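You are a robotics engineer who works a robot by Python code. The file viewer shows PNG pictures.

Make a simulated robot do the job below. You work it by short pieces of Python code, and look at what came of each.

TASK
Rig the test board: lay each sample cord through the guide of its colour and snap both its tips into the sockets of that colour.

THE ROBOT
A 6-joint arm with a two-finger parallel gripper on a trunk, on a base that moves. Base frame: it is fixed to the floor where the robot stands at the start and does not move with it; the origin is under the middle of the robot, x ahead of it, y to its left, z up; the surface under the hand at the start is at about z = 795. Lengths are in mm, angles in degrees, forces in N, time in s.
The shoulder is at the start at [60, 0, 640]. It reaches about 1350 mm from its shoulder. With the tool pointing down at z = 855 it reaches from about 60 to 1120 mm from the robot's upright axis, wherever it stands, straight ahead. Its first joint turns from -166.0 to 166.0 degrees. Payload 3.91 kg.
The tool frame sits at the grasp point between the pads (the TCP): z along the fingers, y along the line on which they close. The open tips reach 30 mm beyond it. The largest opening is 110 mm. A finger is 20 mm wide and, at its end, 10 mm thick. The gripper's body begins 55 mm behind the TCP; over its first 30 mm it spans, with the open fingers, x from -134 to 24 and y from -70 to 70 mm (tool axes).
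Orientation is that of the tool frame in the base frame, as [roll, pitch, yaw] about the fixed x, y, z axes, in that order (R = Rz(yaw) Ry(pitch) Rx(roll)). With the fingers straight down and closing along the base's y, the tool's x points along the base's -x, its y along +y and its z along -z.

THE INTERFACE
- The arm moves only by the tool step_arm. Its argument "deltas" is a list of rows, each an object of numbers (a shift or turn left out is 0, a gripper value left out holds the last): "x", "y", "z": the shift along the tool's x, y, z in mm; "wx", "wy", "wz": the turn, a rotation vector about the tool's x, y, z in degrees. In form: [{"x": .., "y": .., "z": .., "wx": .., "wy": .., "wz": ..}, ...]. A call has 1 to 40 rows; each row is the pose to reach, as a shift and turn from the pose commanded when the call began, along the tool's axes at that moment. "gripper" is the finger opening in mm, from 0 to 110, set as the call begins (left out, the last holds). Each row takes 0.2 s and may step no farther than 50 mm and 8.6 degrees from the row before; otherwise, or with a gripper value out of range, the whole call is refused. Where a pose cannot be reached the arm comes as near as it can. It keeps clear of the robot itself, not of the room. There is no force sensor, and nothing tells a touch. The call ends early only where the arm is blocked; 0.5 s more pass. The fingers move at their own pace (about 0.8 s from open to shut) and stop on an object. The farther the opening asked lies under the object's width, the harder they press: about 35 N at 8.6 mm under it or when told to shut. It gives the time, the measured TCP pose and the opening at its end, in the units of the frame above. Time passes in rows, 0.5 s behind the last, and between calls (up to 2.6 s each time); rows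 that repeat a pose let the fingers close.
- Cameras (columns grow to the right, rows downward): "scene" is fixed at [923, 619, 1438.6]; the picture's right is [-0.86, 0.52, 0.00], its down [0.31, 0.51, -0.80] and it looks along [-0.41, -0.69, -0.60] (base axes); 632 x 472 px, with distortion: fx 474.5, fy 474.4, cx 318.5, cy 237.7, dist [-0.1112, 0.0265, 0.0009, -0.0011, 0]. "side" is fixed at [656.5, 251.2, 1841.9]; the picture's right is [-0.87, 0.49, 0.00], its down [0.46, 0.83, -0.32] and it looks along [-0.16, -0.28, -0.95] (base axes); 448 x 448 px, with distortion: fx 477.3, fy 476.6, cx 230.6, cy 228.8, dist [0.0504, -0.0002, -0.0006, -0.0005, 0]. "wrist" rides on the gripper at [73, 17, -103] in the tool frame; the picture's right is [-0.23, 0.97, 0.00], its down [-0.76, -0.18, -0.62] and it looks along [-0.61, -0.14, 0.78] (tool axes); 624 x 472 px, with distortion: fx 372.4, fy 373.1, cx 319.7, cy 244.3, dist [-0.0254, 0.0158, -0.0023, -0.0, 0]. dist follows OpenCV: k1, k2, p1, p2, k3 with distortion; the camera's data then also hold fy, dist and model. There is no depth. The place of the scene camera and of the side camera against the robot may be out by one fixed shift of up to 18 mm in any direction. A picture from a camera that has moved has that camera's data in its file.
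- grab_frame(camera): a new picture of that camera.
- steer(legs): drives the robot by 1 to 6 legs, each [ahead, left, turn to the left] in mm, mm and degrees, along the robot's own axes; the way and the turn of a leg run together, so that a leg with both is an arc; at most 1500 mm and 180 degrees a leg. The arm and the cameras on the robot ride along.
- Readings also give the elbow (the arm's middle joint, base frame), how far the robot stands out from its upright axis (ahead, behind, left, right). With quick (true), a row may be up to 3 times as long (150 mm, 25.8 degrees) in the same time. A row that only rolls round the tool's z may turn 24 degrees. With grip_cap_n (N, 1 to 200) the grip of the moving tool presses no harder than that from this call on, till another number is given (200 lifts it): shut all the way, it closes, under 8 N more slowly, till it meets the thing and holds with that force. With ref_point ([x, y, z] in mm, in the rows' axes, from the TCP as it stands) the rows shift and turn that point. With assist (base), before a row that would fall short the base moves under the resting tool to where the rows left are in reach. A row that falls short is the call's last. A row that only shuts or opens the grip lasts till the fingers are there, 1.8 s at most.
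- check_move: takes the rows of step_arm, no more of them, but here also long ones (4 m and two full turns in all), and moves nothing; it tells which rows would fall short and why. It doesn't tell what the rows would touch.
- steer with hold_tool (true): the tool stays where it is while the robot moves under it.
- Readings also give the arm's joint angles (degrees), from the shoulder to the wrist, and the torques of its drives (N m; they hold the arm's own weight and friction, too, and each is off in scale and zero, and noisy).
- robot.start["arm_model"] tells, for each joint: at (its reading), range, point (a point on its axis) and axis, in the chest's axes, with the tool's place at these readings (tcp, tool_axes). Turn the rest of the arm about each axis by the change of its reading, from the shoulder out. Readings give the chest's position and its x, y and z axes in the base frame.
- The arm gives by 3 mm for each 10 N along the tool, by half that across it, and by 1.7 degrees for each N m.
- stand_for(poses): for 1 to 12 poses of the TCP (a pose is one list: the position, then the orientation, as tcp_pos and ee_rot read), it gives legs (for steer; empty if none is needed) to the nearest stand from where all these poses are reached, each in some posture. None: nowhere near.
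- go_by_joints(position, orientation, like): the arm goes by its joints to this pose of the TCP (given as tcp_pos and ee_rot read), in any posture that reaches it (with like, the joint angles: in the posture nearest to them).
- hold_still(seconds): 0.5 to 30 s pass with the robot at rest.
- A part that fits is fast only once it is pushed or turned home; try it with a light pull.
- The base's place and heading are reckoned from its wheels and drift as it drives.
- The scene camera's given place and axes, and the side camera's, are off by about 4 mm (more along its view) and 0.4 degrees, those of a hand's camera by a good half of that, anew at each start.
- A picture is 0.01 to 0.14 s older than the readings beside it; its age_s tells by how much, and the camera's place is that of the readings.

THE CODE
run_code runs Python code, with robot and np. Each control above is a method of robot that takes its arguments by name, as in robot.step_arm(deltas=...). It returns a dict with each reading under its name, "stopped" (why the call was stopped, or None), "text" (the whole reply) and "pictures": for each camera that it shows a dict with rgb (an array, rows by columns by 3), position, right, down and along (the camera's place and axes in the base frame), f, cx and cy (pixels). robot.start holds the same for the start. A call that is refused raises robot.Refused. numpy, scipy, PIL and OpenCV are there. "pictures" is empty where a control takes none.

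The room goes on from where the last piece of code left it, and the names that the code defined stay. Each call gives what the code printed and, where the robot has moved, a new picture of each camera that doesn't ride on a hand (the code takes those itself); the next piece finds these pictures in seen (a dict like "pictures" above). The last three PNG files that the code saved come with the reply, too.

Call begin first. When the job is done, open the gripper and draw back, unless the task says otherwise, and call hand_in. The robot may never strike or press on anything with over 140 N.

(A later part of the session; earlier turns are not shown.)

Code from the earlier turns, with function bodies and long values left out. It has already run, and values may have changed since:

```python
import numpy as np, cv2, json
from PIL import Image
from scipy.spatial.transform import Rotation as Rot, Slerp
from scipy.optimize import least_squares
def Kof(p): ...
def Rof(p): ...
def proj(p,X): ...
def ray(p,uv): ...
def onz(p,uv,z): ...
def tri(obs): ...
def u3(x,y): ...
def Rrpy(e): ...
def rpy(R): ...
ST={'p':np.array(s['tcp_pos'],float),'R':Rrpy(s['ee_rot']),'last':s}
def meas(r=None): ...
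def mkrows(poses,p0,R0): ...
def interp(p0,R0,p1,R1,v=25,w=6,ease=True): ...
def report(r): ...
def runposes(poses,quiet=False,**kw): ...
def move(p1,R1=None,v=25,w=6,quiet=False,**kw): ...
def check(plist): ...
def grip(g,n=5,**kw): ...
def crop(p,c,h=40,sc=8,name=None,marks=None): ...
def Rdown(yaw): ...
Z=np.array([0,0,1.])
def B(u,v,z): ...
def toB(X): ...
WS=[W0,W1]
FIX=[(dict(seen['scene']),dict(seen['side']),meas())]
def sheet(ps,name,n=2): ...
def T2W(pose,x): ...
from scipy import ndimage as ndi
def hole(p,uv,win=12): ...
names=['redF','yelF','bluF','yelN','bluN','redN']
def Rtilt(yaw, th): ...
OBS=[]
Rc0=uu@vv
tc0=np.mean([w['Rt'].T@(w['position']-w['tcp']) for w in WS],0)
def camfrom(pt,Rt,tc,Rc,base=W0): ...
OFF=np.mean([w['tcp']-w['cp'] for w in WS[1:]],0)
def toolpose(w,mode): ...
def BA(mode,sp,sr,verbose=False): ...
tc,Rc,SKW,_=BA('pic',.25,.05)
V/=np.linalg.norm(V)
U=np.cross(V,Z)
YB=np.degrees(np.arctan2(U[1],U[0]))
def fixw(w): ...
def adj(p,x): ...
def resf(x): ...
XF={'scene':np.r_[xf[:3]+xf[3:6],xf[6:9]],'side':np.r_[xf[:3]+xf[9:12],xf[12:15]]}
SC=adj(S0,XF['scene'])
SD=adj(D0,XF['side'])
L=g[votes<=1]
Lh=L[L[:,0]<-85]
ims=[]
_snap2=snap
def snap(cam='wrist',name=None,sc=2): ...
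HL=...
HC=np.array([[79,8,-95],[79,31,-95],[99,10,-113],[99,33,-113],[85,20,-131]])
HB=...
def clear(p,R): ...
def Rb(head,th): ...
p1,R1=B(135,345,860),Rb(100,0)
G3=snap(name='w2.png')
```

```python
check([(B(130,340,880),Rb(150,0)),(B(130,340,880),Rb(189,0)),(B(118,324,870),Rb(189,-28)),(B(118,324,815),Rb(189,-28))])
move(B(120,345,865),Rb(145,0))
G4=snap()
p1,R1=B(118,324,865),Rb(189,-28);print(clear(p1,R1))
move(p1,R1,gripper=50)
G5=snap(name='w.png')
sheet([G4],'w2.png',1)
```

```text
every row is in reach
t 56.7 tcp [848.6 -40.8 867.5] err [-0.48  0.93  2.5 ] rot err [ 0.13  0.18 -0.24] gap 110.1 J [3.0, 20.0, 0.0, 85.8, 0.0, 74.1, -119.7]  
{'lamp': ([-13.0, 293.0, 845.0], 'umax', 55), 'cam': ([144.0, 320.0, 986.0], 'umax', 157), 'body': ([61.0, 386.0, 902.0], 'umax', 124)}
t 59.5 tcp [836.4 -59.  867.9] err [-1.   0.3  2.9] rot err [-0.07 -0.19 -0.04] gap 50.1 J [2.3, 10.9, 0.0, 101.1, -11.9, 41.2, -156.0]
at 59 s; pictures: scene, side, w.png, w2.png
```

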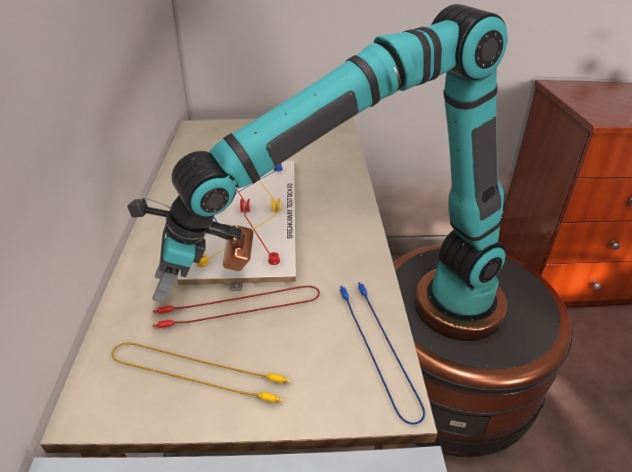

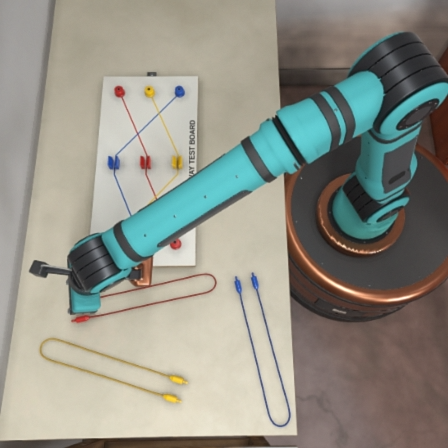

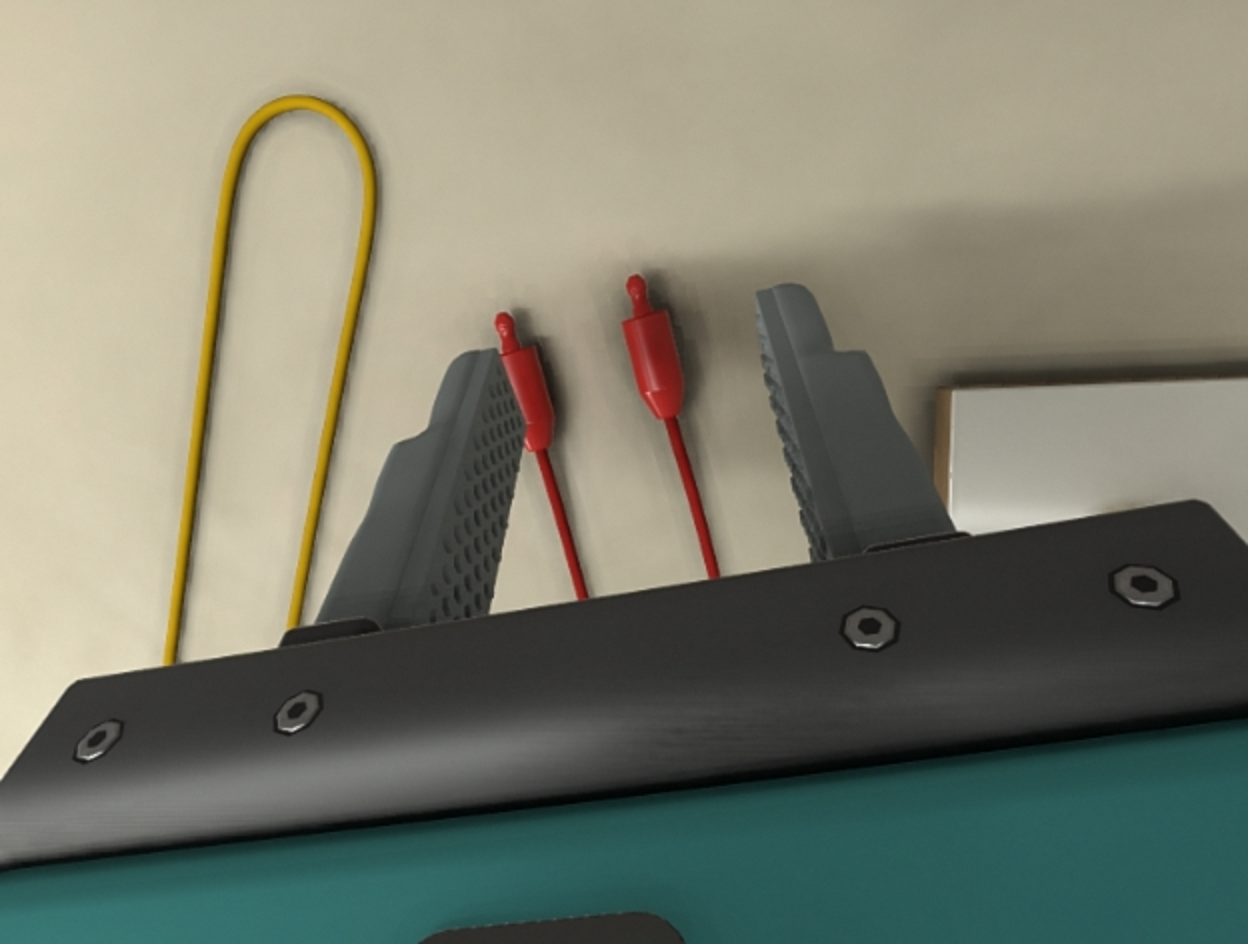

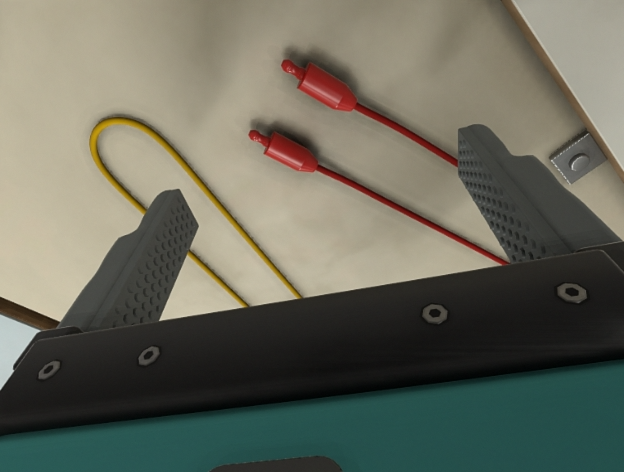

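```python
from scipy.spatial import ConvexHull
def chroma(rgb,col):
    a=rgb.astype(float);R_,G_,B_=a[...,0],a[...,1],a[...,2]
    if col=='r': return R_-np.maximum(G_,B_)*1.15
    if col=='y': return (R_+G_)/2-B_*1.3
    if col=='b': return B_-R_*1.0
DIM=dict(rb=3.0,sb=7.3,rn=2.1,R=6.5,Lc=21.,L=29.,rr=3.6)
def perp(d):
    a=np.cross(d,[0.3,0.5,.81]);a/=np.linalg.norm(a);return a,np.cross(d,a)
TH=np.linspace(0,2*np.pi,36,endpoint=False)
def plugpolys(p,S,d,D):  # S: centre of shoulder face, d: unit toward the tip
    a,b=perp(d);ring=np.outer(np.cos(TH),a)+np.outer(np.sin(TH),b)
    Bc=S+d*D['sb'];e=Bc-p['position'];e/=np.linalg.norm(e);a2,b2=perp(e)
    parts=[Bc+D['rb']*(np.outer(np.cos(TH),a2)+np.outer(np.sin(TH),b2)),np.r_[S+ring*D['rn'],Bc+ring*D['rn']],
           np.r_[S+ring*D['R'],S-d*D['Lc']+ring*D['R'],S-d*D['L']+ring*D['rr']]]
    return [proj(p,q) for q in parts]
def sdf(polys,uv):
    o=[]
    for q in polys:
        e=ConvexHull(q).equations;o.append((uv@e[:,:2].T+e[:,2]).max(1))
    return np.min(o,0)
def edgepts(p,S,d,D,col,band=5,skip=None):
    # sub-pixel colour edges along the normals of the model outline
    ch=chroma(p['rgb'],col);polys=plugpolys(p,S,d,D);out=[]
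    rear=proj(p,S-d*(D['L']))[0];scale=p['f']/np.linalg.norm(S-p['position'])
    for q in polys:
        h=q[ConvexHull(q).vertices];h=np.r_[h,h[:1]];seg=np.diff(h,axis=0);ln=np.linalg.norm(seg,axis=1);cs=np.r_[0,np.cumsum(ln)]
        for t in np.arange(0,cs[-1],1.0):
            k=min(np.searchsorted(cs,t,'right')-1,len(seg)-1);x=h[k]+seg[k]*(t-cs[k])/ln[k];n=np.array([seg[k][1],-seg[k][0]])/ln[k]
            if sdf(polys,(x+n*1.5)[None])[0]<1.0: continue
            if np.linalg.norm(x-rear)<(D['rr']+.6)*scale: continue
            if skip is not None and skip(x): continue
            ts=np.arange(-band,band+.01,.25);pp=x+np.outer(ts,n)
            if pp.min()<0 or pp[:,0].max()>ch.shape[1]-1 or pp[:,1].max()>ch.shape[0]-1: continue
            v=ndi.map_coordinates(ch,[pp[:,1],pp[:,0]],order=1)
            gr=-np.gradient(ndi.gaussian_filter1d(v,2));j=gr.argmax()
            if j<2 or j>len(ts)-3 or gr[j]<2.5: continue
            lo,hi=max(0,j-6),min(len(ts),j+7);wv=np.clip(gr[lo:hi],0,None)**2
            out.append(x+n*(ts[lo:hi]@wv/wv.sum()))
    return np.array(out).reshape(-1,2)
def dirv(az,el): az,el=np.radians(az),np.radians(el);return U*np.cos(az)*np.cos(el)+V*np.sin(az)*np.cos(el)+Z*np.sin(el)
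def overlay(p,S,d,D=None,ep=None,h=50,sc=6,marks=None):
    D=D or DIM;c=proj(p,S-d*9)[0];a=crop(p,c,h,sc,marks=marks);o=np.round(c).astype(int)-h
    for q in plugpolys(p,S,d,D):
        q=q[ConvexHull(q).vertices];cv2.polylines(a,[np.round(((q-o+.5)*sc-.5)*8).astype(np.int32)],True,(0,255,0),1,cv2.LINE_AA,3)
    if ep is not None:
        for x in ep: cv2.circle(a,tuple(int(t) for t in np.round((x-o+.5)*sc-.5)),1,(255,255,255),-1)
    return a
def fitplug(views,S,az,col,el=0,dims=False,zprior=None,bands=(8,5,3,3),show='a.png'):
    keys=list(DIM) if dims else [];x=np.r_[S,az,el,[DIM[k] for k in keys]]
    def un(x): D=dict(DIM);D.update(zip(keys,x[5:]));return x[:3],dirv(x[3],x[4]),D
    for bd in bands:
        eps=[edgepts(p,*un(x),col,bd) for p in views]
        def res(y):
            r=[sdf(plugpolys(p,*un(y)),e) for p,e in zip(views,eps) if len(e)]
            if zprior is not None: r.append([(y[2]-zprior)*20,(y[4]-el)*5])
            return np.concatenate(r)
        o=least_squares(res,x,loss='soft_l1',f_scale=.4,diff_step=None,x_scale=1.0);x=o.x
    print('plug',toB(x[:3]),'az',round(x[3],2),'el',round(x[4],2),'rms',round(float(np.sqrt(np.mean(o.fun**2))),2),[len(e) for e in eps],dict(zip(keys,x[5:].round(2))))
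    if show: sheet([overlay(p,*un(x),ep=e) for p,e in zip(views,eps)],show,min(3,len(views)))
    return un(x)+(x[3],)
def u2(x,y): return np.array([(x+.5)/2-.5,(y+.5)/2-.5])
S1,e=tri([(G3,u2(595,215)),(G4,(302,78)),(G5,u2(645,318))]);print(toB(S1),e)
S1,d1,D1,az1=fitplug([G3,G4,G5],S1,9,'r',dims=True)
S2,e=tri([(G3,u2(637,353)),(G4,(268,142))]);print(toB(S2),e)
S2,d2,D2,az2=fitplug([G3,G4],S2,9,'r',dims=True,show='b.png')
```

```text
[141.9  328.36 789.55] [0.3, 2.6, 2.1]
plug [142.03 327.68 791.75] az 11.64 el 4.11 rms 0.83 [227, 219, 197] {'rb': np.float64(2.48), 'sb': np.float64(7.9), 'rn': np.float64(2.22), 'R': np.float64(6.1), 'Lc': np.float64(18.77), 'L': np.float64(35.11), 'rr': np.float64(0.54)}
[134.13 367.74 783.82] [0.8, 0.8]
plug [134.67 363.13 793.73] az 8.76 el 6.67 rms 0.57 [155, 169] {'rb': np.float64(2.25), 'sb': np.float64(9.74), 'rn': np.float64(2.16), 'R': np.float64(6.05), 'Lc': np.float64(19.67), 'L': np.float64(28.72), 'rr': np.float64(3.01)}
at 59 s; pictures: a.png, b.png
```

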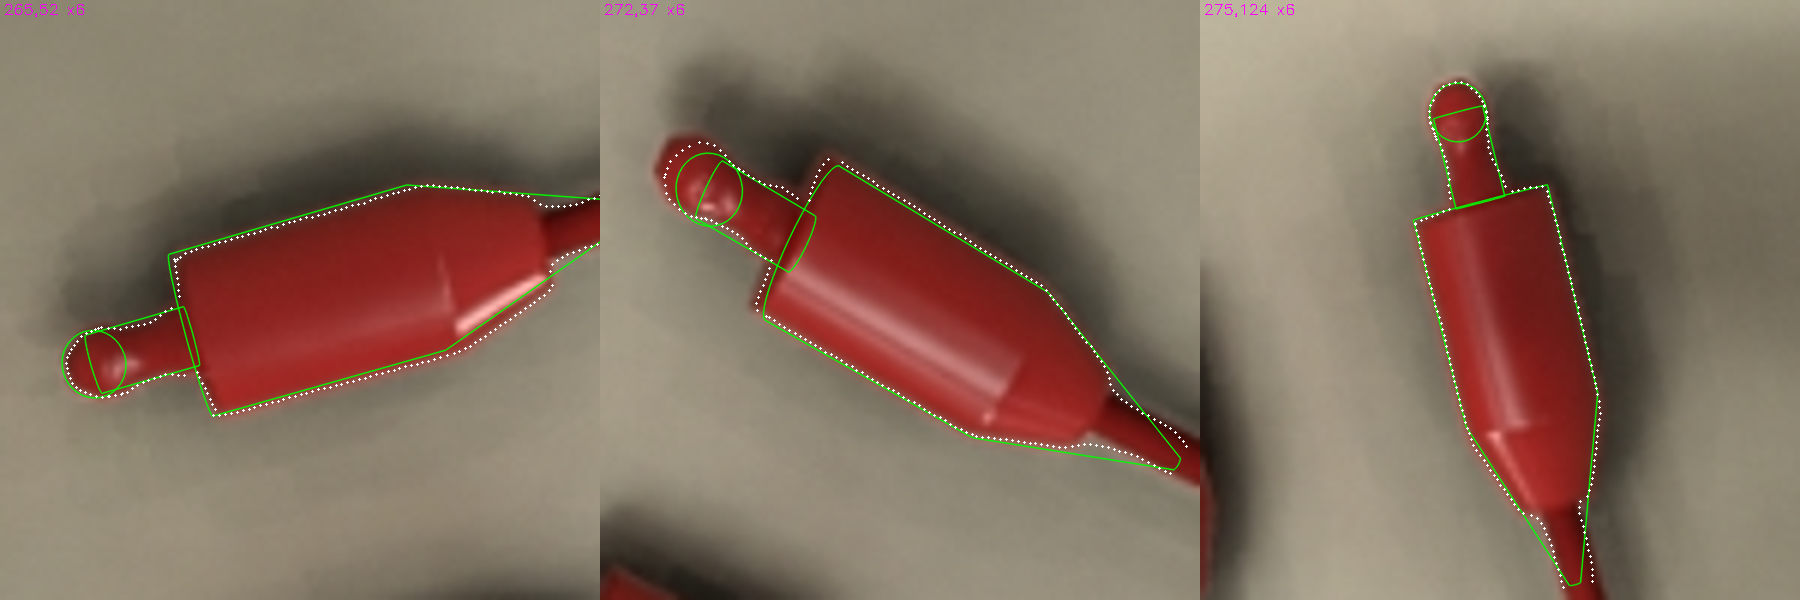

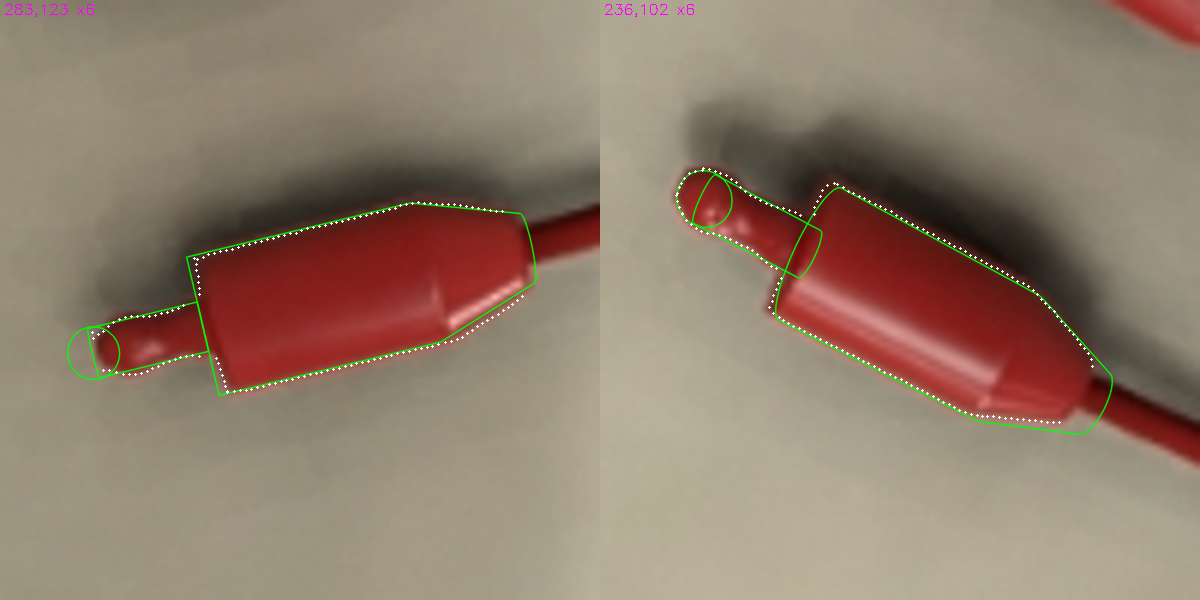

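```python
def rest(t=0.5):
    ST['last']=robot.hold_still(seconds=t);return ST['last']
rest(1.0);G6=snap()
print(G5['pt'],G6['pt'],G6['pt']-G6['cp'],np.abs(G5['rgb'].astype(int)-G6['rgb']).mean())
DIM.update(rb=2.75,sb=7.2,rn=2.1,R=6.25,Lc=21.,L=29.,rr=3.5)
for g_ in (G3,G4,G5,G6):
    fitplug([g_],B(142,328,786.3),11,'r',zprior=786.3,show=None)
for g_ in (G3,G4):
    fitplug([g_],B(134,366,786.3),11,'r',zprior=786.3,show=None)
# finger corners
print(proj(G6,T2W((G6['pt'],G6['Rtt']),[[10,25,30],[10,-25,30],[-10,25,30],[-10,-25,30]]))*2+.5)
print(proj(G3,T2W((G3['pt'],G3['Rtt']),[[10,55,30],[10,-55,30],[-10,55,30],[-10,-55,30]]))*2+.5)
ims=[]
for g_,gp in((G6,25),(G3,55)):
    for sg in(1,-1):
        m=proj(g_,T2W((g_['pt'],g_['Rtt']),[[10,sg*gp,30],[-10,sg*gp,30],[10,sg*gp,10],[10,sg*(gp+10),30],[10,sg*gp,0]]))
        ims.append(crop(g_,m[:3].mean(0),45,7,marks=m))
sheet(ims,'a.png')
```

```text
[836.3  -59.46 866.41] [836.12 -59.41 866.5 ] [-1.28 -0.11  1.5 ] 3.4550218202230916
plug [142.24 329.68 786.3 ] az 12.17 el 0.06 rms 0.43 [187] {}
plug [143.41 329.06 786.3 ] az 12.2 el -0.02 rms 0.57 [186] {}
plug [142.61 328.33 786.3 ] az 12.21 el 0.05 rms 0.41 [161] {}
plug [142.47 328.33 786.3 ] az 12.07 el 0.05 rms 0.42 [160] {}
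plug [134.05 367.16 786.3 ] az 12.09 el 0.05 rms 0.38 [162] {}
plug [135.22 366.55 786.3 ] az 12.26 el -0.02 rms 0.52 [163] {}
[[745.89 290.26]
 [497.85 343.2 ]
 [759.09 379.38]
 [529.12 424.5 ]]
[[905.96 256.41]
 [360.28 372.86]
 [906.57 350.55]
 [400.73 449.81]]
at 60 s; pictures: scene, side, a.png
```

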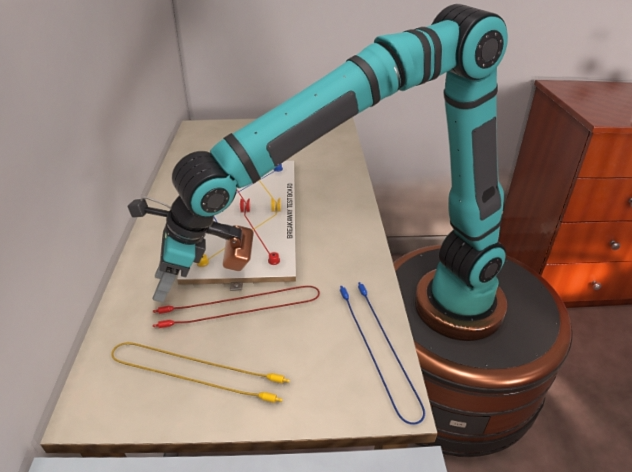

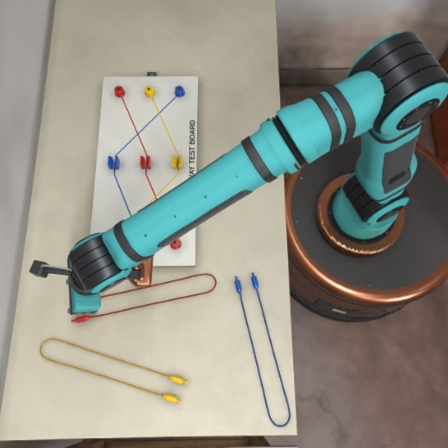

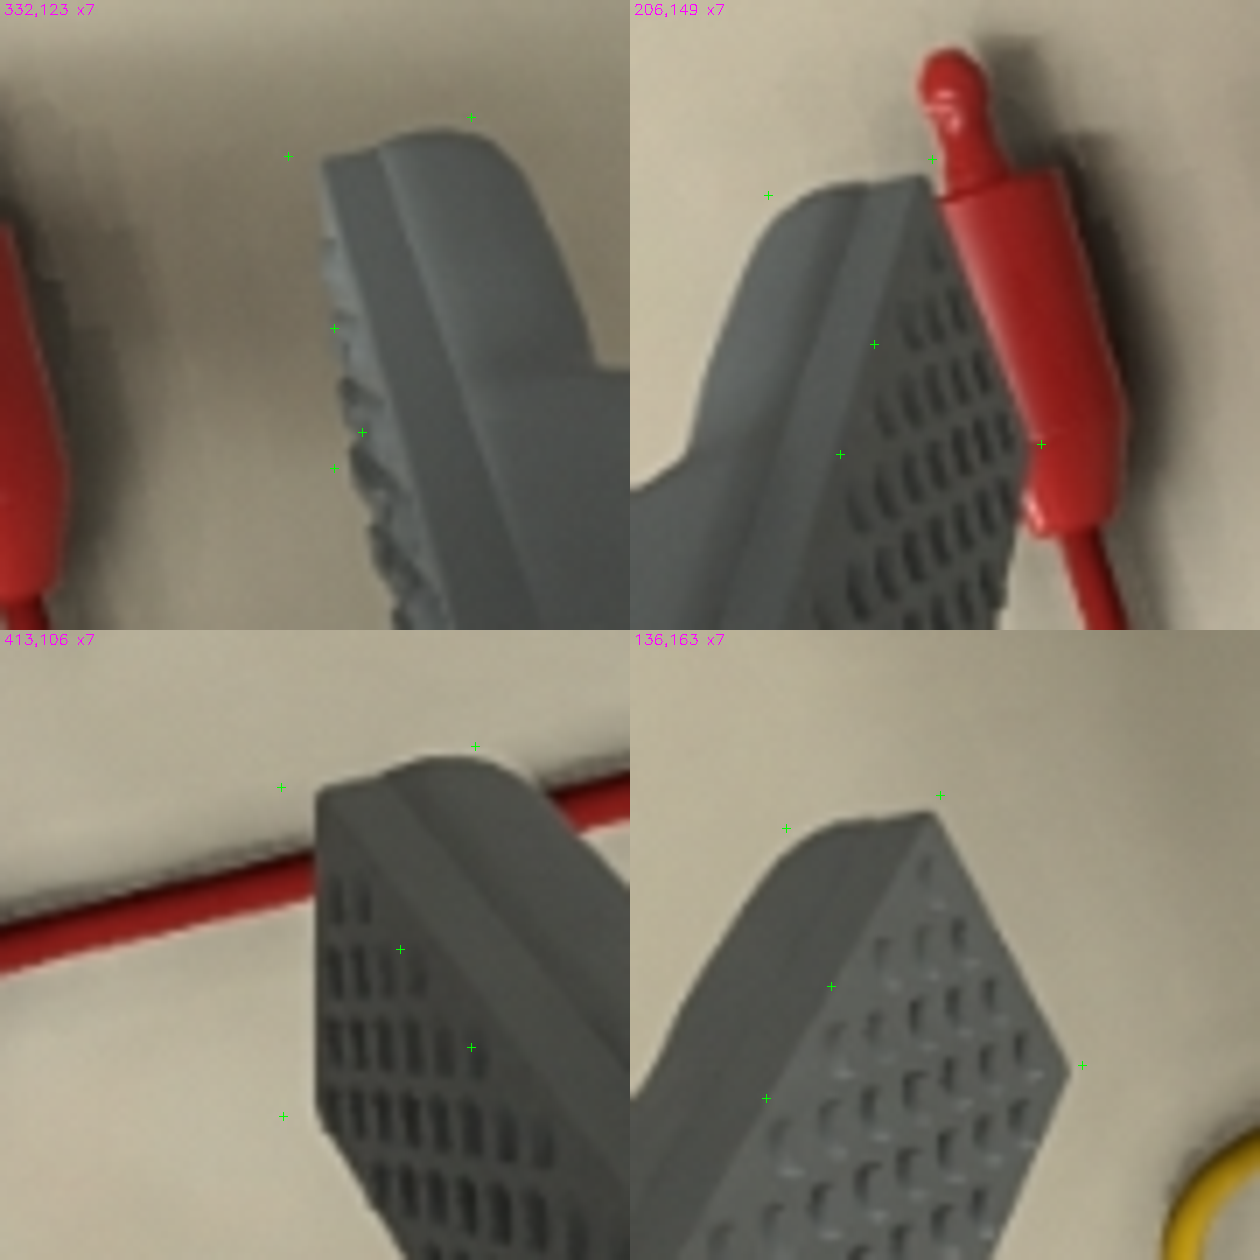

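```python
def look(name=None):
    rest(0.5);return snap(name=name)
move(B(118,360,835),Rb(189,-28),gripper=110);G7=look()
move(B(105,310,850),Rb(189,-10));G8=look()
move(B(118,324,865),Rb(189,-28),gripper=50)
PO=[]
for g_,ids in ((G3,(0,1)),(G4,(0,1)),(G6,(0,)),(G7,(0,1)),(G8,(0,1))):
    for j in ids:
        S_,d_,_,_=fitplug([g_],[B(142.5,328.5,786.3),B(134.5,366.5,786.3)][j],12,'r',zprior=786.3,show=None)
        PO.append((g_,j,proj(g_,S_-d_*8)[0]))
sheet([G7,G8],'w.png')
FO=[((1,1,50.1),(377.6,145.4)),((1,-1,50.1),(247.7,173.4)),((1,1,110.1),(457.7,128.4)),((-1,1,110.1),(457.7,174.9)),((1,-1,110.1),(179.0,188.4)),((-1,-1,110.1),(198.9,226.1))]
```

```text
t 61.6 tcp [852.3 -27.2 837. ] err [-2.09  0.36  2.  ] rot err [-0.12 -0.07 -0.08] gap 110.0 J [-0.4, 13.2, 0.0, 101.2, -14.5, 39.6, -151.3]  
t 63.9 tcp [816.7 -66.2 852.1] err [-2.63 -0.7   2.1 ] rot err [-0.16 -0.16 -0.15] gap 110.0 J [4.2, 14.3, 0.0, 95.7, -3.2, 60.0, -163.6]  
t 66.2 tcp [836.5 -59.2 868.1] err [-0.9  0.1  3.1] rot err [ 0.07  0.19 -0.14] gap 50.2 J [2.3, 10.9, 0.0, 101.0, -11.8, 41.7, -156.0]  
plug [142.25 329.68 786.3 ] az 12.17 el 0.06 rms 0.43 [187] {}
plug [134.01 367.15 786.3 ] az 12.11 el 0.05 rms 0.38 [162] {}
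plug [143.41 329.06 786.3 ] az 12.2 el -0.02 rms 0.57 [186] {}
plug [135.22 366.55 786.3 ] az 12.26 el -0.02 rms 0.52 [163] {}
plug [142.47 328.33 786.3 ] az 12.07 el 0.05 rms 0.42 [160] {}
plug [143.17 329.24 786.3 ] az 12.24 el 0.08 rms 0.46 [189] {}
plug [135.03 366.63 786.3 ] az 12.29 el 0.05 rms 0.45 [183] {}
plug [142.58 328.36 786.3 ] az 12.08 el -0.04 rms 0.58 [195] {}
plug [134.61 365.91 786.3 ] az 12.05 el -0.03 rms 0.56 [191] {}
at 66 s; pictures: scene, side, w.png
```

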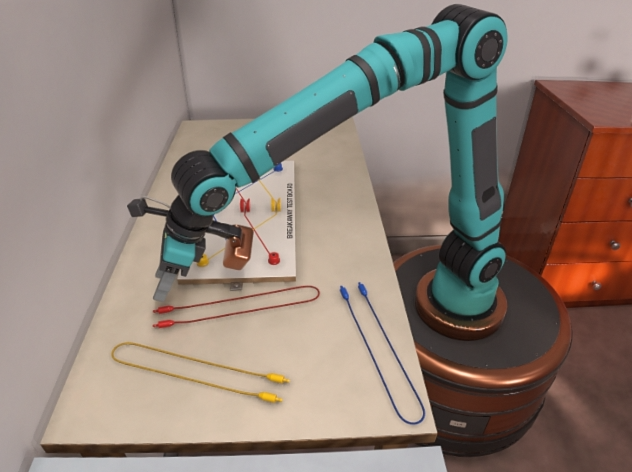

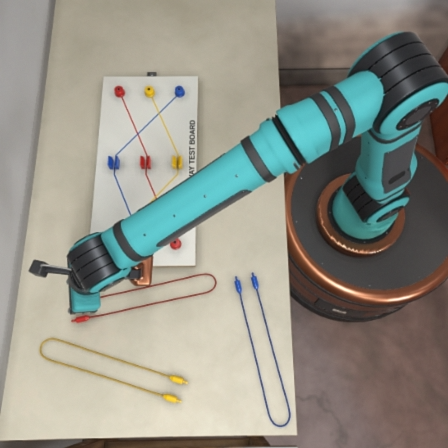

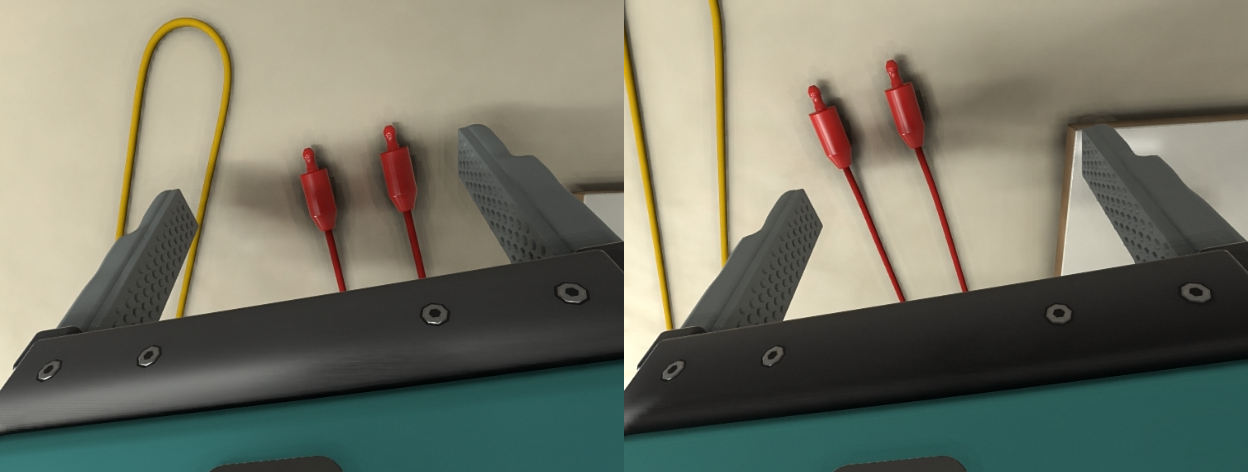

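```python
def rawpose(w): return (w['pt'],w['Rtt']) if 'pt' in w else toolpose(w,'pic')
def BA2(obs,LM,sp=.25,sr=.05,verbose=True):
    ws=[];idx=[]
    for w,k,uv in obs:
        j=[i for i,q in enumerate(ws) if q is w]
        if not j: ws.append(w);j=[len(ws)-1]
        idx.append(j[0])
    ks=list(LM);n=len(ws);m=len(ks);ps=[rawpose(w) for w in ws]
    def unpack(x):
        return tc0+x[:3],Rot.from_rotvec(x[3:6],degrees=True).as_matrix()@Rc0,x[6:9],{k:LM[k]+x[9+3*j:12+3*j] for j,k in enumerate(ks)},x[9+3*m:].reshape(n,6)
    def res(x):
        tc_,Rc_,fg,X,d=unpack(x)
        cams=[camfrom(pt+di[:3],Rot.from_rotvec(di[3:],degrees=True).as_matrix()@Rt,tc_,Rc_) for (pt,Rt),di in zip(ps,d)]
        r=[(proj(cams[i],X[k])[0]-uv)/0.25 for i,(w,k,uv) in zip(idx,obs)]
        c0=camfrom(np.zeros(3),np.eye(3),tc_,Rc_)
        r+=[(proj(c0,[sx*(9.7+fg[0]),sy*(g_/2+1+fg[1]),29.8+fg[2]])[0]-uv)/.4 for (sx,sy,g_),uv in FO]
        return np.r_[np.ravel(r),x[:3]/2.5,x[3:6]/.3,fg/[.4,.5,.5],(d/np.array([sp]*3+[sr]*3)).ravel()]
    o=least_squares(res,np.zeros(9+3*m+6*n));tc_,Rc_,fg,X,d=unpack(o.x)
    cov=np.linalg.inv(o.jac.T@o.jac);sd=np.sqrt(np.diag(cov))
    print('cost',2*o.cost,'n',2*len(obs),'mount',o.x[:6],'sd',sd[:6],'fg',fg)
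    for j,k in enumerate(ks): print('  ',k,toB(X[k]),sd[9+3*j:12+3*j])
    if verbose: print(d[:,:3].T)
    return tc_,Rc_,X
ALL=[(WS[i],k,uv) for i,k,uv in OBS]+[(g_,'p%d'%j,uv) for g_,j,uv in PO]
LM=dict(SKW);LM['p0']=B(135,327,786);LM['p1']=B(127,365,786)
tcn,Rcn,X_=BA2(ALL,LM)
```

```text
cost 68.06388993909023 n 76 mount [-0.05  0.33 -2.49  0.26 -0.3   0.06] sd [0.31 0.22 0.45 0.08 0.06 0.04] fg [ 0.15  0.09 -0.04]
   redF [  75.17 -200.31  811.23] [0.27 0.24 0.61]
   yelF [  -0.12 -200.22  811.18] [0.19 0.19 0.6 ]
   bluF [ -75.51 -200.02  811.71] [0.2  0.23 0.77]
   yelN [ 74.95 199.64 812.11] [0.28 0.18 0.52]
   bluN [ -0.1  199.78 812.04] [0.16 0.15 0.47]
   redN [-75.22 199.98 812.54] [0.33 0.25 0.9 ]
   p0 [135.24 327.73 784.64] [0.16 0.18 0.85]
   p1 [127.07 365.56 784.52] [0.17 0.33 0.91]
[[-0.21  0.17 -0.01  0.22  0.4   0.06 -0.18  0.08 -0.49 -0.11  0.26  0.14 -0.34 -0.02  0.08 -0.43  0.33 -0.36  0.38]
 [-0.08 -0.42  0.3  -0.12 -0.38  0.02  0.2   0.03  0.18  0.09 -0.15  0.05  0.21  0.07 -0.45  0.14  0.19  0.03  0.09]
 [ 0.02  0.05 -0.05  0.15  0.2   0.04 -0.    0.15 -0.3  -0.14  0.07  0.03 -0.19 -0.01 -0.15  0.06  0.03  0.04  0.02]]
at 66 s; pictures: none, as the robot has not moved
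```

```python
tc,Rc=tcn,Rcn
for k in names: SKW[k]=X_[k]
ZS=np.mean([SKW[k][2] for k in names]);ZP=784.8
def servo(p,R,tol=.3,it=4,v=10,quiet=False,axes=(1,1,1)):
    w=look()
    for i in range(it):
        e=(p-w['pt'])*axes;er=Rot.from_matrix(R@w['Rtt'].T).as_rotvec()
        if np.linalg.norm(e)<tol: break
        move(ST['p']+e,ST['R'],v=v,quiet=True);w=look()
    if not quiet: print('servo err (uvz)',toB(w['pt'])-toB(p),'cmd-true',ST['p']-w['pt'],'n',i)
    return w
def pickpose(S,az,th=-28,back=11.,dz=0.):
    R=Rb(az+180,th);d=dirv(az,0)
    low=30*np.cos(np.radians(th))+10*np.sin(np.radians(abs(th)))
    T=S-d*back;p=T-30*R[:,2];p[2]=S[2]-6.3+1.0+low+dz
    return p,R
w=look()
S_,d_,_,az=fitplug([w],B(143,329,ZP),12,'r',zprior=ZP,show=None)
pp,Rp=pickpose(S_,az);print(toB(pp),clear(pp,Rp))
move(pp+[0,0,20]-OFF,Rp,v=12,gripper=28)
w=look();S_,d_,_,az=fitplug([w],S_,az,'r',zprior=ZP,show=None)
pp,Rp=pickpose(S_,az)
move(pp+[0,0,6]-OFF,Rp,v=6)
w=servo(pp+[0,0,6],Rp)
Image.fromarray(w['rgb']).resize((1248,944),Image.BICUBIC).save('w.png')
print(ST['last']['joint torques'])
```

```text
plug [142.68 330.28 784.8 ] az 11.9 el 0.03 rms 0.39 [159] {}
[118.13 325.11 810.68] {'lamp': ([-11.0, 288.0, 790.0], 'umax', 56), 'cam': ([144.0, 322.0, 932.0], 'umax', 159), 'body': ([58.0, 384.0, 848.0], 'umax', 128)}
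t 68.6 tcp [838.  -58.6 829.8] err [-1.02 -0.12  1.52] rot err [-0.2  -0.05 -0.43] gap 28.3 J [2.5, 12.1, 0.0, 103.6, -11.0, 37.3, -158.8]  
plug [142.72 329.25 784.8 ] az 12.03 el 0.06 rms 0.46 [192] {}
t 70.7 tcp [837.7 -58.3 816.9] err [-0.85  1.16  2.61] rot err [-0.08  0.02  0.09] gap 28.3 J [2.7, 12.5, 0.0, 104.5, -10.9, 35.9, -159.3]  
servo err (uvz) [-0.09  0.81  0.13] cmd-true [ 0.65 -0.62 -2.25] n 3
[-0.84, -33.42, 4.37, -15.67, 0.0, -0.6, 0.18]
at 75 s; pictures: scene, side, w.png
```

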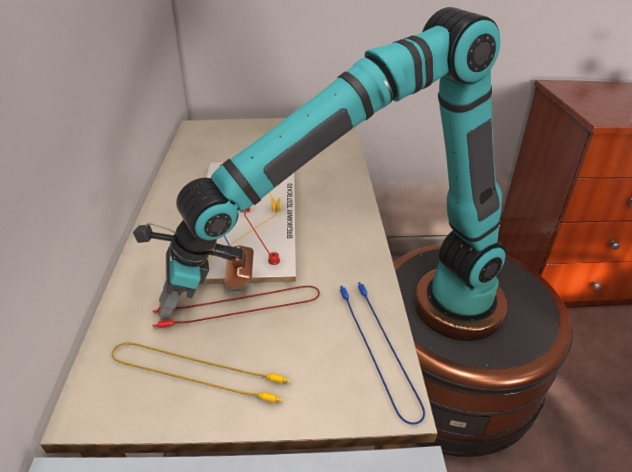

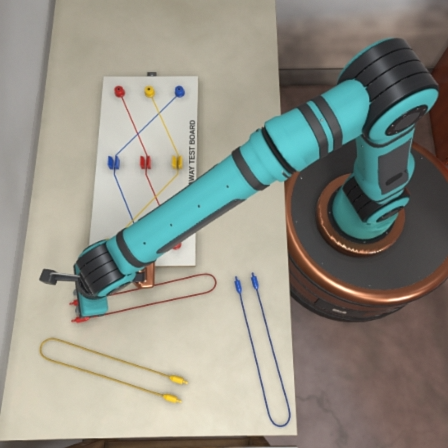

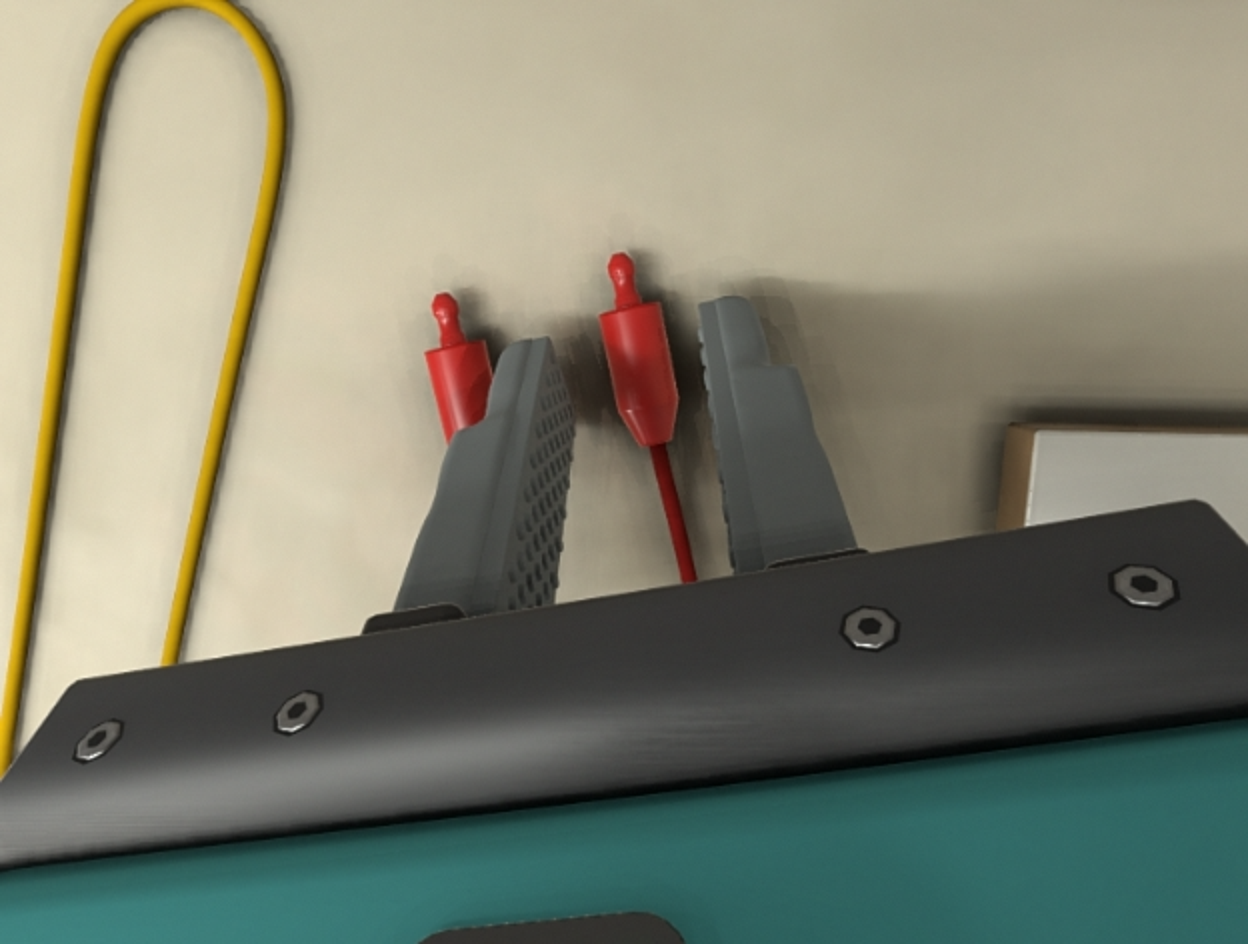

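```python
def tool(w,X): return (np.array(X)-w['pt'])@w['Rtt']
z0=None
for i in range(9):
    move(ST['p']+[0,0,-1],quiet=True);w=look()
    e=w['pt']-ST['p']
    S_,d_,_,az=fitplug([w],S_,az,'r',zprior=ZP,show=None,bands=(3,))
    print(i,'z true',w['pt'][2].round(2),'true-cmd',e,'corner z',(w['pt'][2]-31.18).round(2),ST['last']['joint torques'],'S tool',tool(w,S_))
    if z0 is None: z0=e[2]
    if e[2]-z0>1.0: break
```

```text
plug [142.08 329.25 784.81] az 12.28 el 0.04 rms 0.49 [202] {}
0 z true 816.91 true-cmd [-1.11  0.64  3.34] corner z 785.73 [-1.58, -33.05, 4.08, -14.77, -0.04, -0.64, 0.18] S tool [ 6.89  0.59 40.  ]
plug [142.82 329.33 784.79] az 12.18 el 0.49 rms 0.43 [212] {}
1 z true 813.51 true-cmd [-0.11  0.88  0.94] corner z 782.33 [-0.55, -32.5, 4.12, -14.93, 0.01, -0.66, 0.14] S tool [ 8.35  1.16 36.93]
plug [143.08 329.38 784.8 ] az 12.15 el 0.16 rms 0.55 [212] {}
2 z true 813.61 true-cmd [-0.1   0.88  2.04] corner z 782.43 [-1.16, -32.27, 3.9, -15.16, -0.01, -0.55, 0.23] S tool [ 8.53  1.16 37.14]
plug [142.22 329.14 784.81] az 12.37 el -0.02 rms 0.35 [189] {}
3 z true 813.79 true-cmd [-2.23  1.11  3.22] corner z 782.61 [-0.76, -32.99, 4.15, -14.85, -0.03, -0.55, 0.12] S tool [ 9.49  0.88 37.86]
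plug [142.96 329.85 784.8 ] az 12.42 el 0.02 rms 0.31 [201] {}
4 z true 812.87 true-cmd [0.28 1.08 3.3 ] corner z 781.69 [-0.62, -32.36, 4.01, -15.51, 0.0, -0.56, 0.16] S tool [ 8.5   0.97 36.34]
plug [143.42 330.03 784.8 ] az 12.14 el 0.1 rms 0.43 [216] {}
5 z true 811.18 true-cmd [0.21 1.16 2.62] corner z 780.0 [-1.57, -31.96, 4.05, -14.48, -0.01, -0.53, 0.15] S tool [ 9.88  0.88 35.11]
plug [142.88 329.44 784.81] az 12.19 el 0.03 rms 0.42 [208] {}
6 z true 812.61 true-cmd [-1.13  0.57  5.05] corner z 781.43 [-1.2, -31.07, 3.68, -11.7, -0.1, 0.03, 0.17] S tool [ 9.57  0.58 36.6 ]
at 82 s; pictures: scene, side
```

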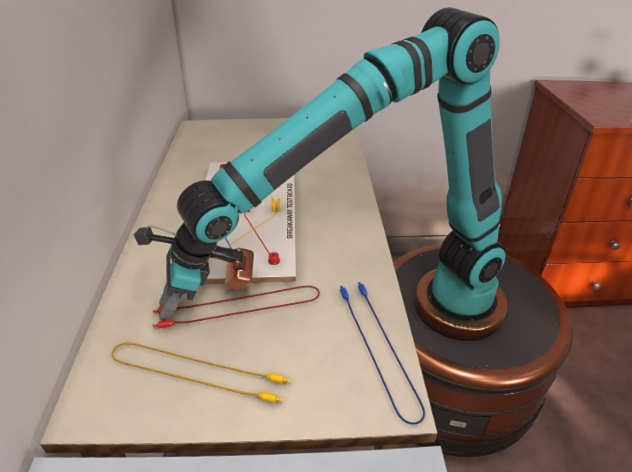

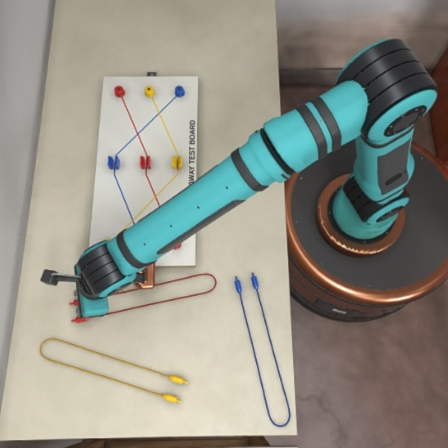

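```python
ZT=780.3;ZP=ZT+6.3
zc=w['pt'][2]-31.18+6.3
S_,d_,_,az=fitplug([w],S_,az,'r',zprior=zc,show=None,bands=(5,3))
T=w['pt']+30*w['Rtt'][:,2];print('shoulder ahead of T',(S_-T)@d_,'tool',tool(w,S_))
move(ST['p']+[0,0,1.5],quiet=True);w=look();print(w['pt'],ST['last']['joint torques'])
S_,d_,_,az=fitplug([w],S_,az,'r',zprior=ZP,show=None,bands=(5,3))
T=w['pt']+30*w['Rtt'][:,2];print('shoulder ahead of T',(S_-T)@d_,'tool',tool(w,S_))
Wpre=w;Spre=tool(w,S_)
grip(0,n=6,grip_cap_n=8)
w=look();print(ST['last']['joint torques'])
grip(0,n=4,grip_cap_n=200)
w=look('w.png');print(ST['last']['joint torques'])
sheet([crop(Wpre,(320,180),70,5),crop(w,(320,180),70,5)],'a.png')
```

```text
plug [142.64 329.04 787.73] az 12.07 el 1.77 rms 0.77 [219] {}
shoulder ahead of T 11.273779785155227 tool [10.66  0.93 33.87]
[839.08 -58.37 810.71] [-1.22, -31.99, 4.25, -14.57, 0.09, -0.69, 0.24]
plug [143.21 329.56 786.59] az 11.92 el 3.13 rms 1.15 [218] {}
shoulder ahead of T 10.513964103962266 tool [10.3   1.22 32.77]
t 85.8 tcp [838.8 -60.2 810.4] err [ 0.27 -0.98  1.34] rot err [-0.06  0.12  0.09] gap 12.3 J [2.7, 12.9, 0.0, 104.6, -10.8, 35.6, -159.3]  
[-1.87, -31.33, 4.83, -14.7, 0.14, -0.57, 0.27]
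t 87.2 tcp [838.6 -59.4 811.7] err [ 0.07 -0.18  2.64] rot err [-0.06  0.12  0.09] gap 11.2 J [2.7, 12.9, 0.0, 104.6, -10.8, 35.6, -159.4]  
[-2.21, -31.63, 3.76, -14.34, 0.08, -0.31, 0.11]
at 88 s; pictures: scene, side, w.png, a.png
```

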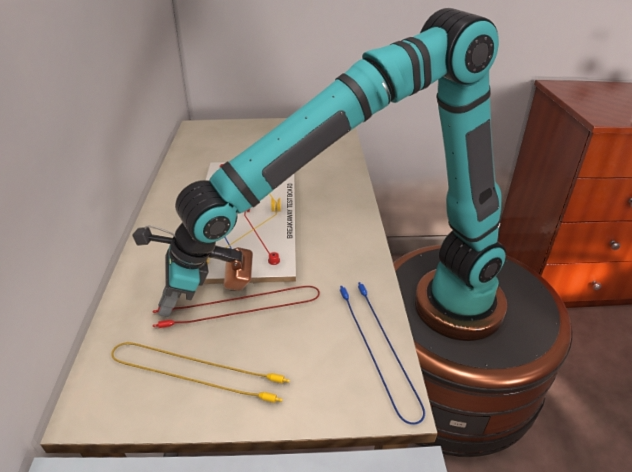

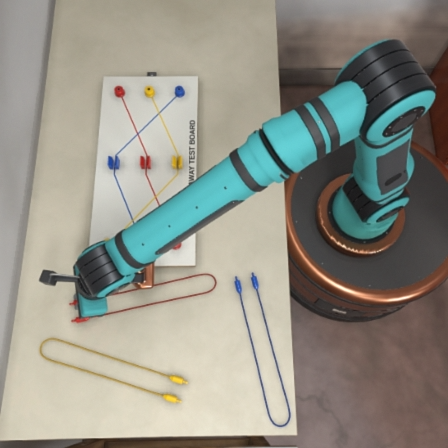

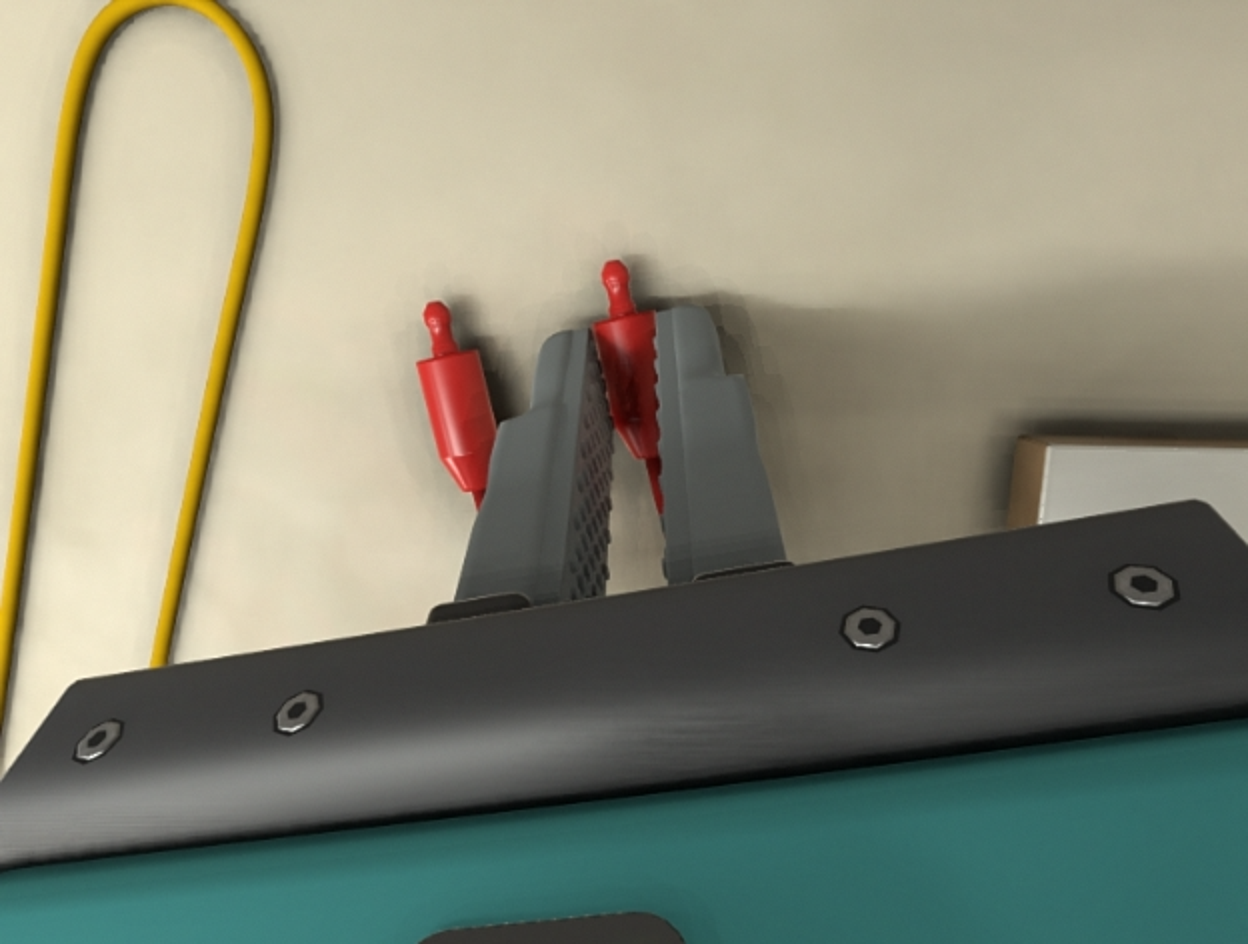

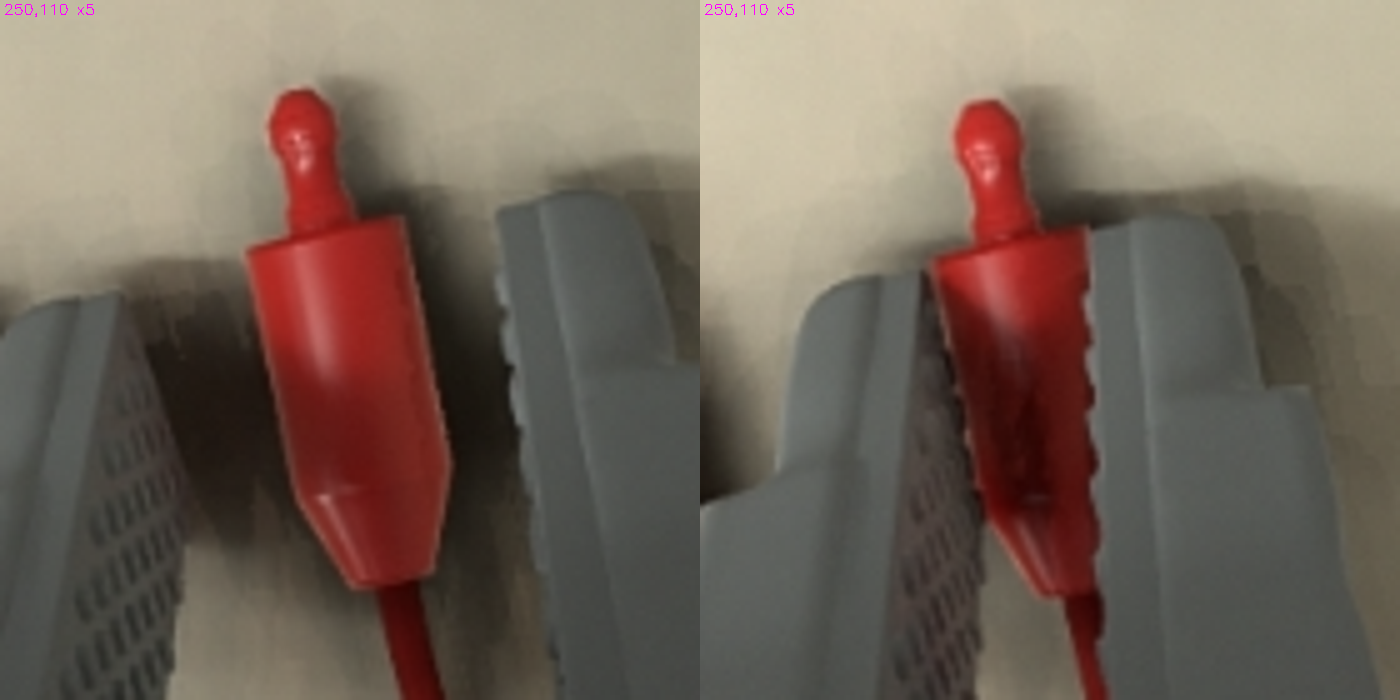

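```python
ZT=779.8;ZP=ZT+6.5
def toolcam(w):
    o=dict(w);o.update(camfrom(np.zeros(3),np.eye(3),tc,Rc));return o
def fit_dims(w,zax):
    c=toolcam(w);th=np.radians(28);d=np.array([np.cos(th),0,np.sin(th)]);up=np.array([np.sin(th),0,-np.cos(th)])
    base=np.array([-10,0,30.])+up*zax;keys=['rb','sb','rn','R','Lc']
    x=np.r_[19.5,1.,0,[DIM[k] for k in keys]]
    def un(x):
        D=dict(DIM);D.update(zip(keys,x[3:]));dd=d+np.array([0,x[2],0]);return base+d*x[0]+[0,x[1],0],dd/np.linalg.norm(dd),D
    for bd in(5,3,3):
        e=edgepts(c,*un(x),'r',bd);o=least_squares(lambda y:sdf(plugpolys(c,*un(y)),e),x,loss='soft_l1',f_scale=.4);x=o.x
    print(zax,x,un(x)[0],np.sqrt(np.mean(o.fun**2)));return overlay(c,*un(x),ep=e),un(x)
a,(St,dt,Dn)=fit_dims(Wpre,5.7);Image.fromarray(a).save('a.png')
Href=w
for nm,pl in dict(r=[(263,901),(600,823),(625,821),(643,832),(648,850),(640,870),(620,879),(270,953)],y=[(510,1133),(175,1017),(148,1015),(127,1028),(121,1052),(128,1070),(148,1079),(488,1188)],b=[(718,881),(806,1245),(820,1270),(842,1278),(862,1268),(870,1240),(769,870)]).items():
    q=onz(SD,[u3(*t) for t in pl],ZT+2);print(nm,np.linalg.norm(np.diff(q,axis=0),axis=1).sum(),toB(q)[:,:2].round(0).tolist())
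move(ST['p']+[0,0,30],v=8);w=look();print(np.abs(chroma(w['rgb'],'r')[125:165,290:330]-chroma(Href['rgb'],'r')[125:165,290:330]).mean())
move(B(60,300,990),Rb(180,-10),v=15)
w=look('w.png')
```

```text
5.7 [18.68  1.1  -0.    2.69  8.36  2.22  6.23 19.84] [ 9.17  1.1  33.73] 0.2901133231898319
r 589.8607095199568 [[116.0, 322.0], [-129.0, 266.0], [-148.0, 265.0], [-161.0, 273.0], [-165.0, 287.0], [-159.0, 302.0], [-144.0, 309.0], [108.0, 360.0]]
y 586.1506119418684 [[-69.0, 486.0], [170.0, 404.0], [189.0, 402.0], [203.0, 411.0], [205.0, 427.0], [199.0, 439.0], [184.0, 446.0], [-56.0, 522.0]]
b 584.2399601799898 [[-217.0, 311.0], [-272.0, 560.0], [-281.0, 576.0], [-296.0, 581.0], [-310.0, 575.0], [-316.0, 558.0], [-255.0, 303.0]]
t 89.6 tcp [838.8 -59.4 841.4] err [ 0.27 -0.18  2.34] rot err [-0.14  0.14  0.04] gap 11.2 J [2.7, 11.8, 0.0, 102.7, -10.1, 38.6, -160.3]  
7.9714374999999995
t 93.3 tcp [774.8 -55.4 990.9] err [-0.14 -2.32  0.9 ] rot err [-0.05 -0.31  0.08] gap 11.2 J [3.1, 8.2, 0.0, 89.1, -4.4, 73.2, -154.1]
at 94 s; pictures: scene, side, a.png, w.png
```

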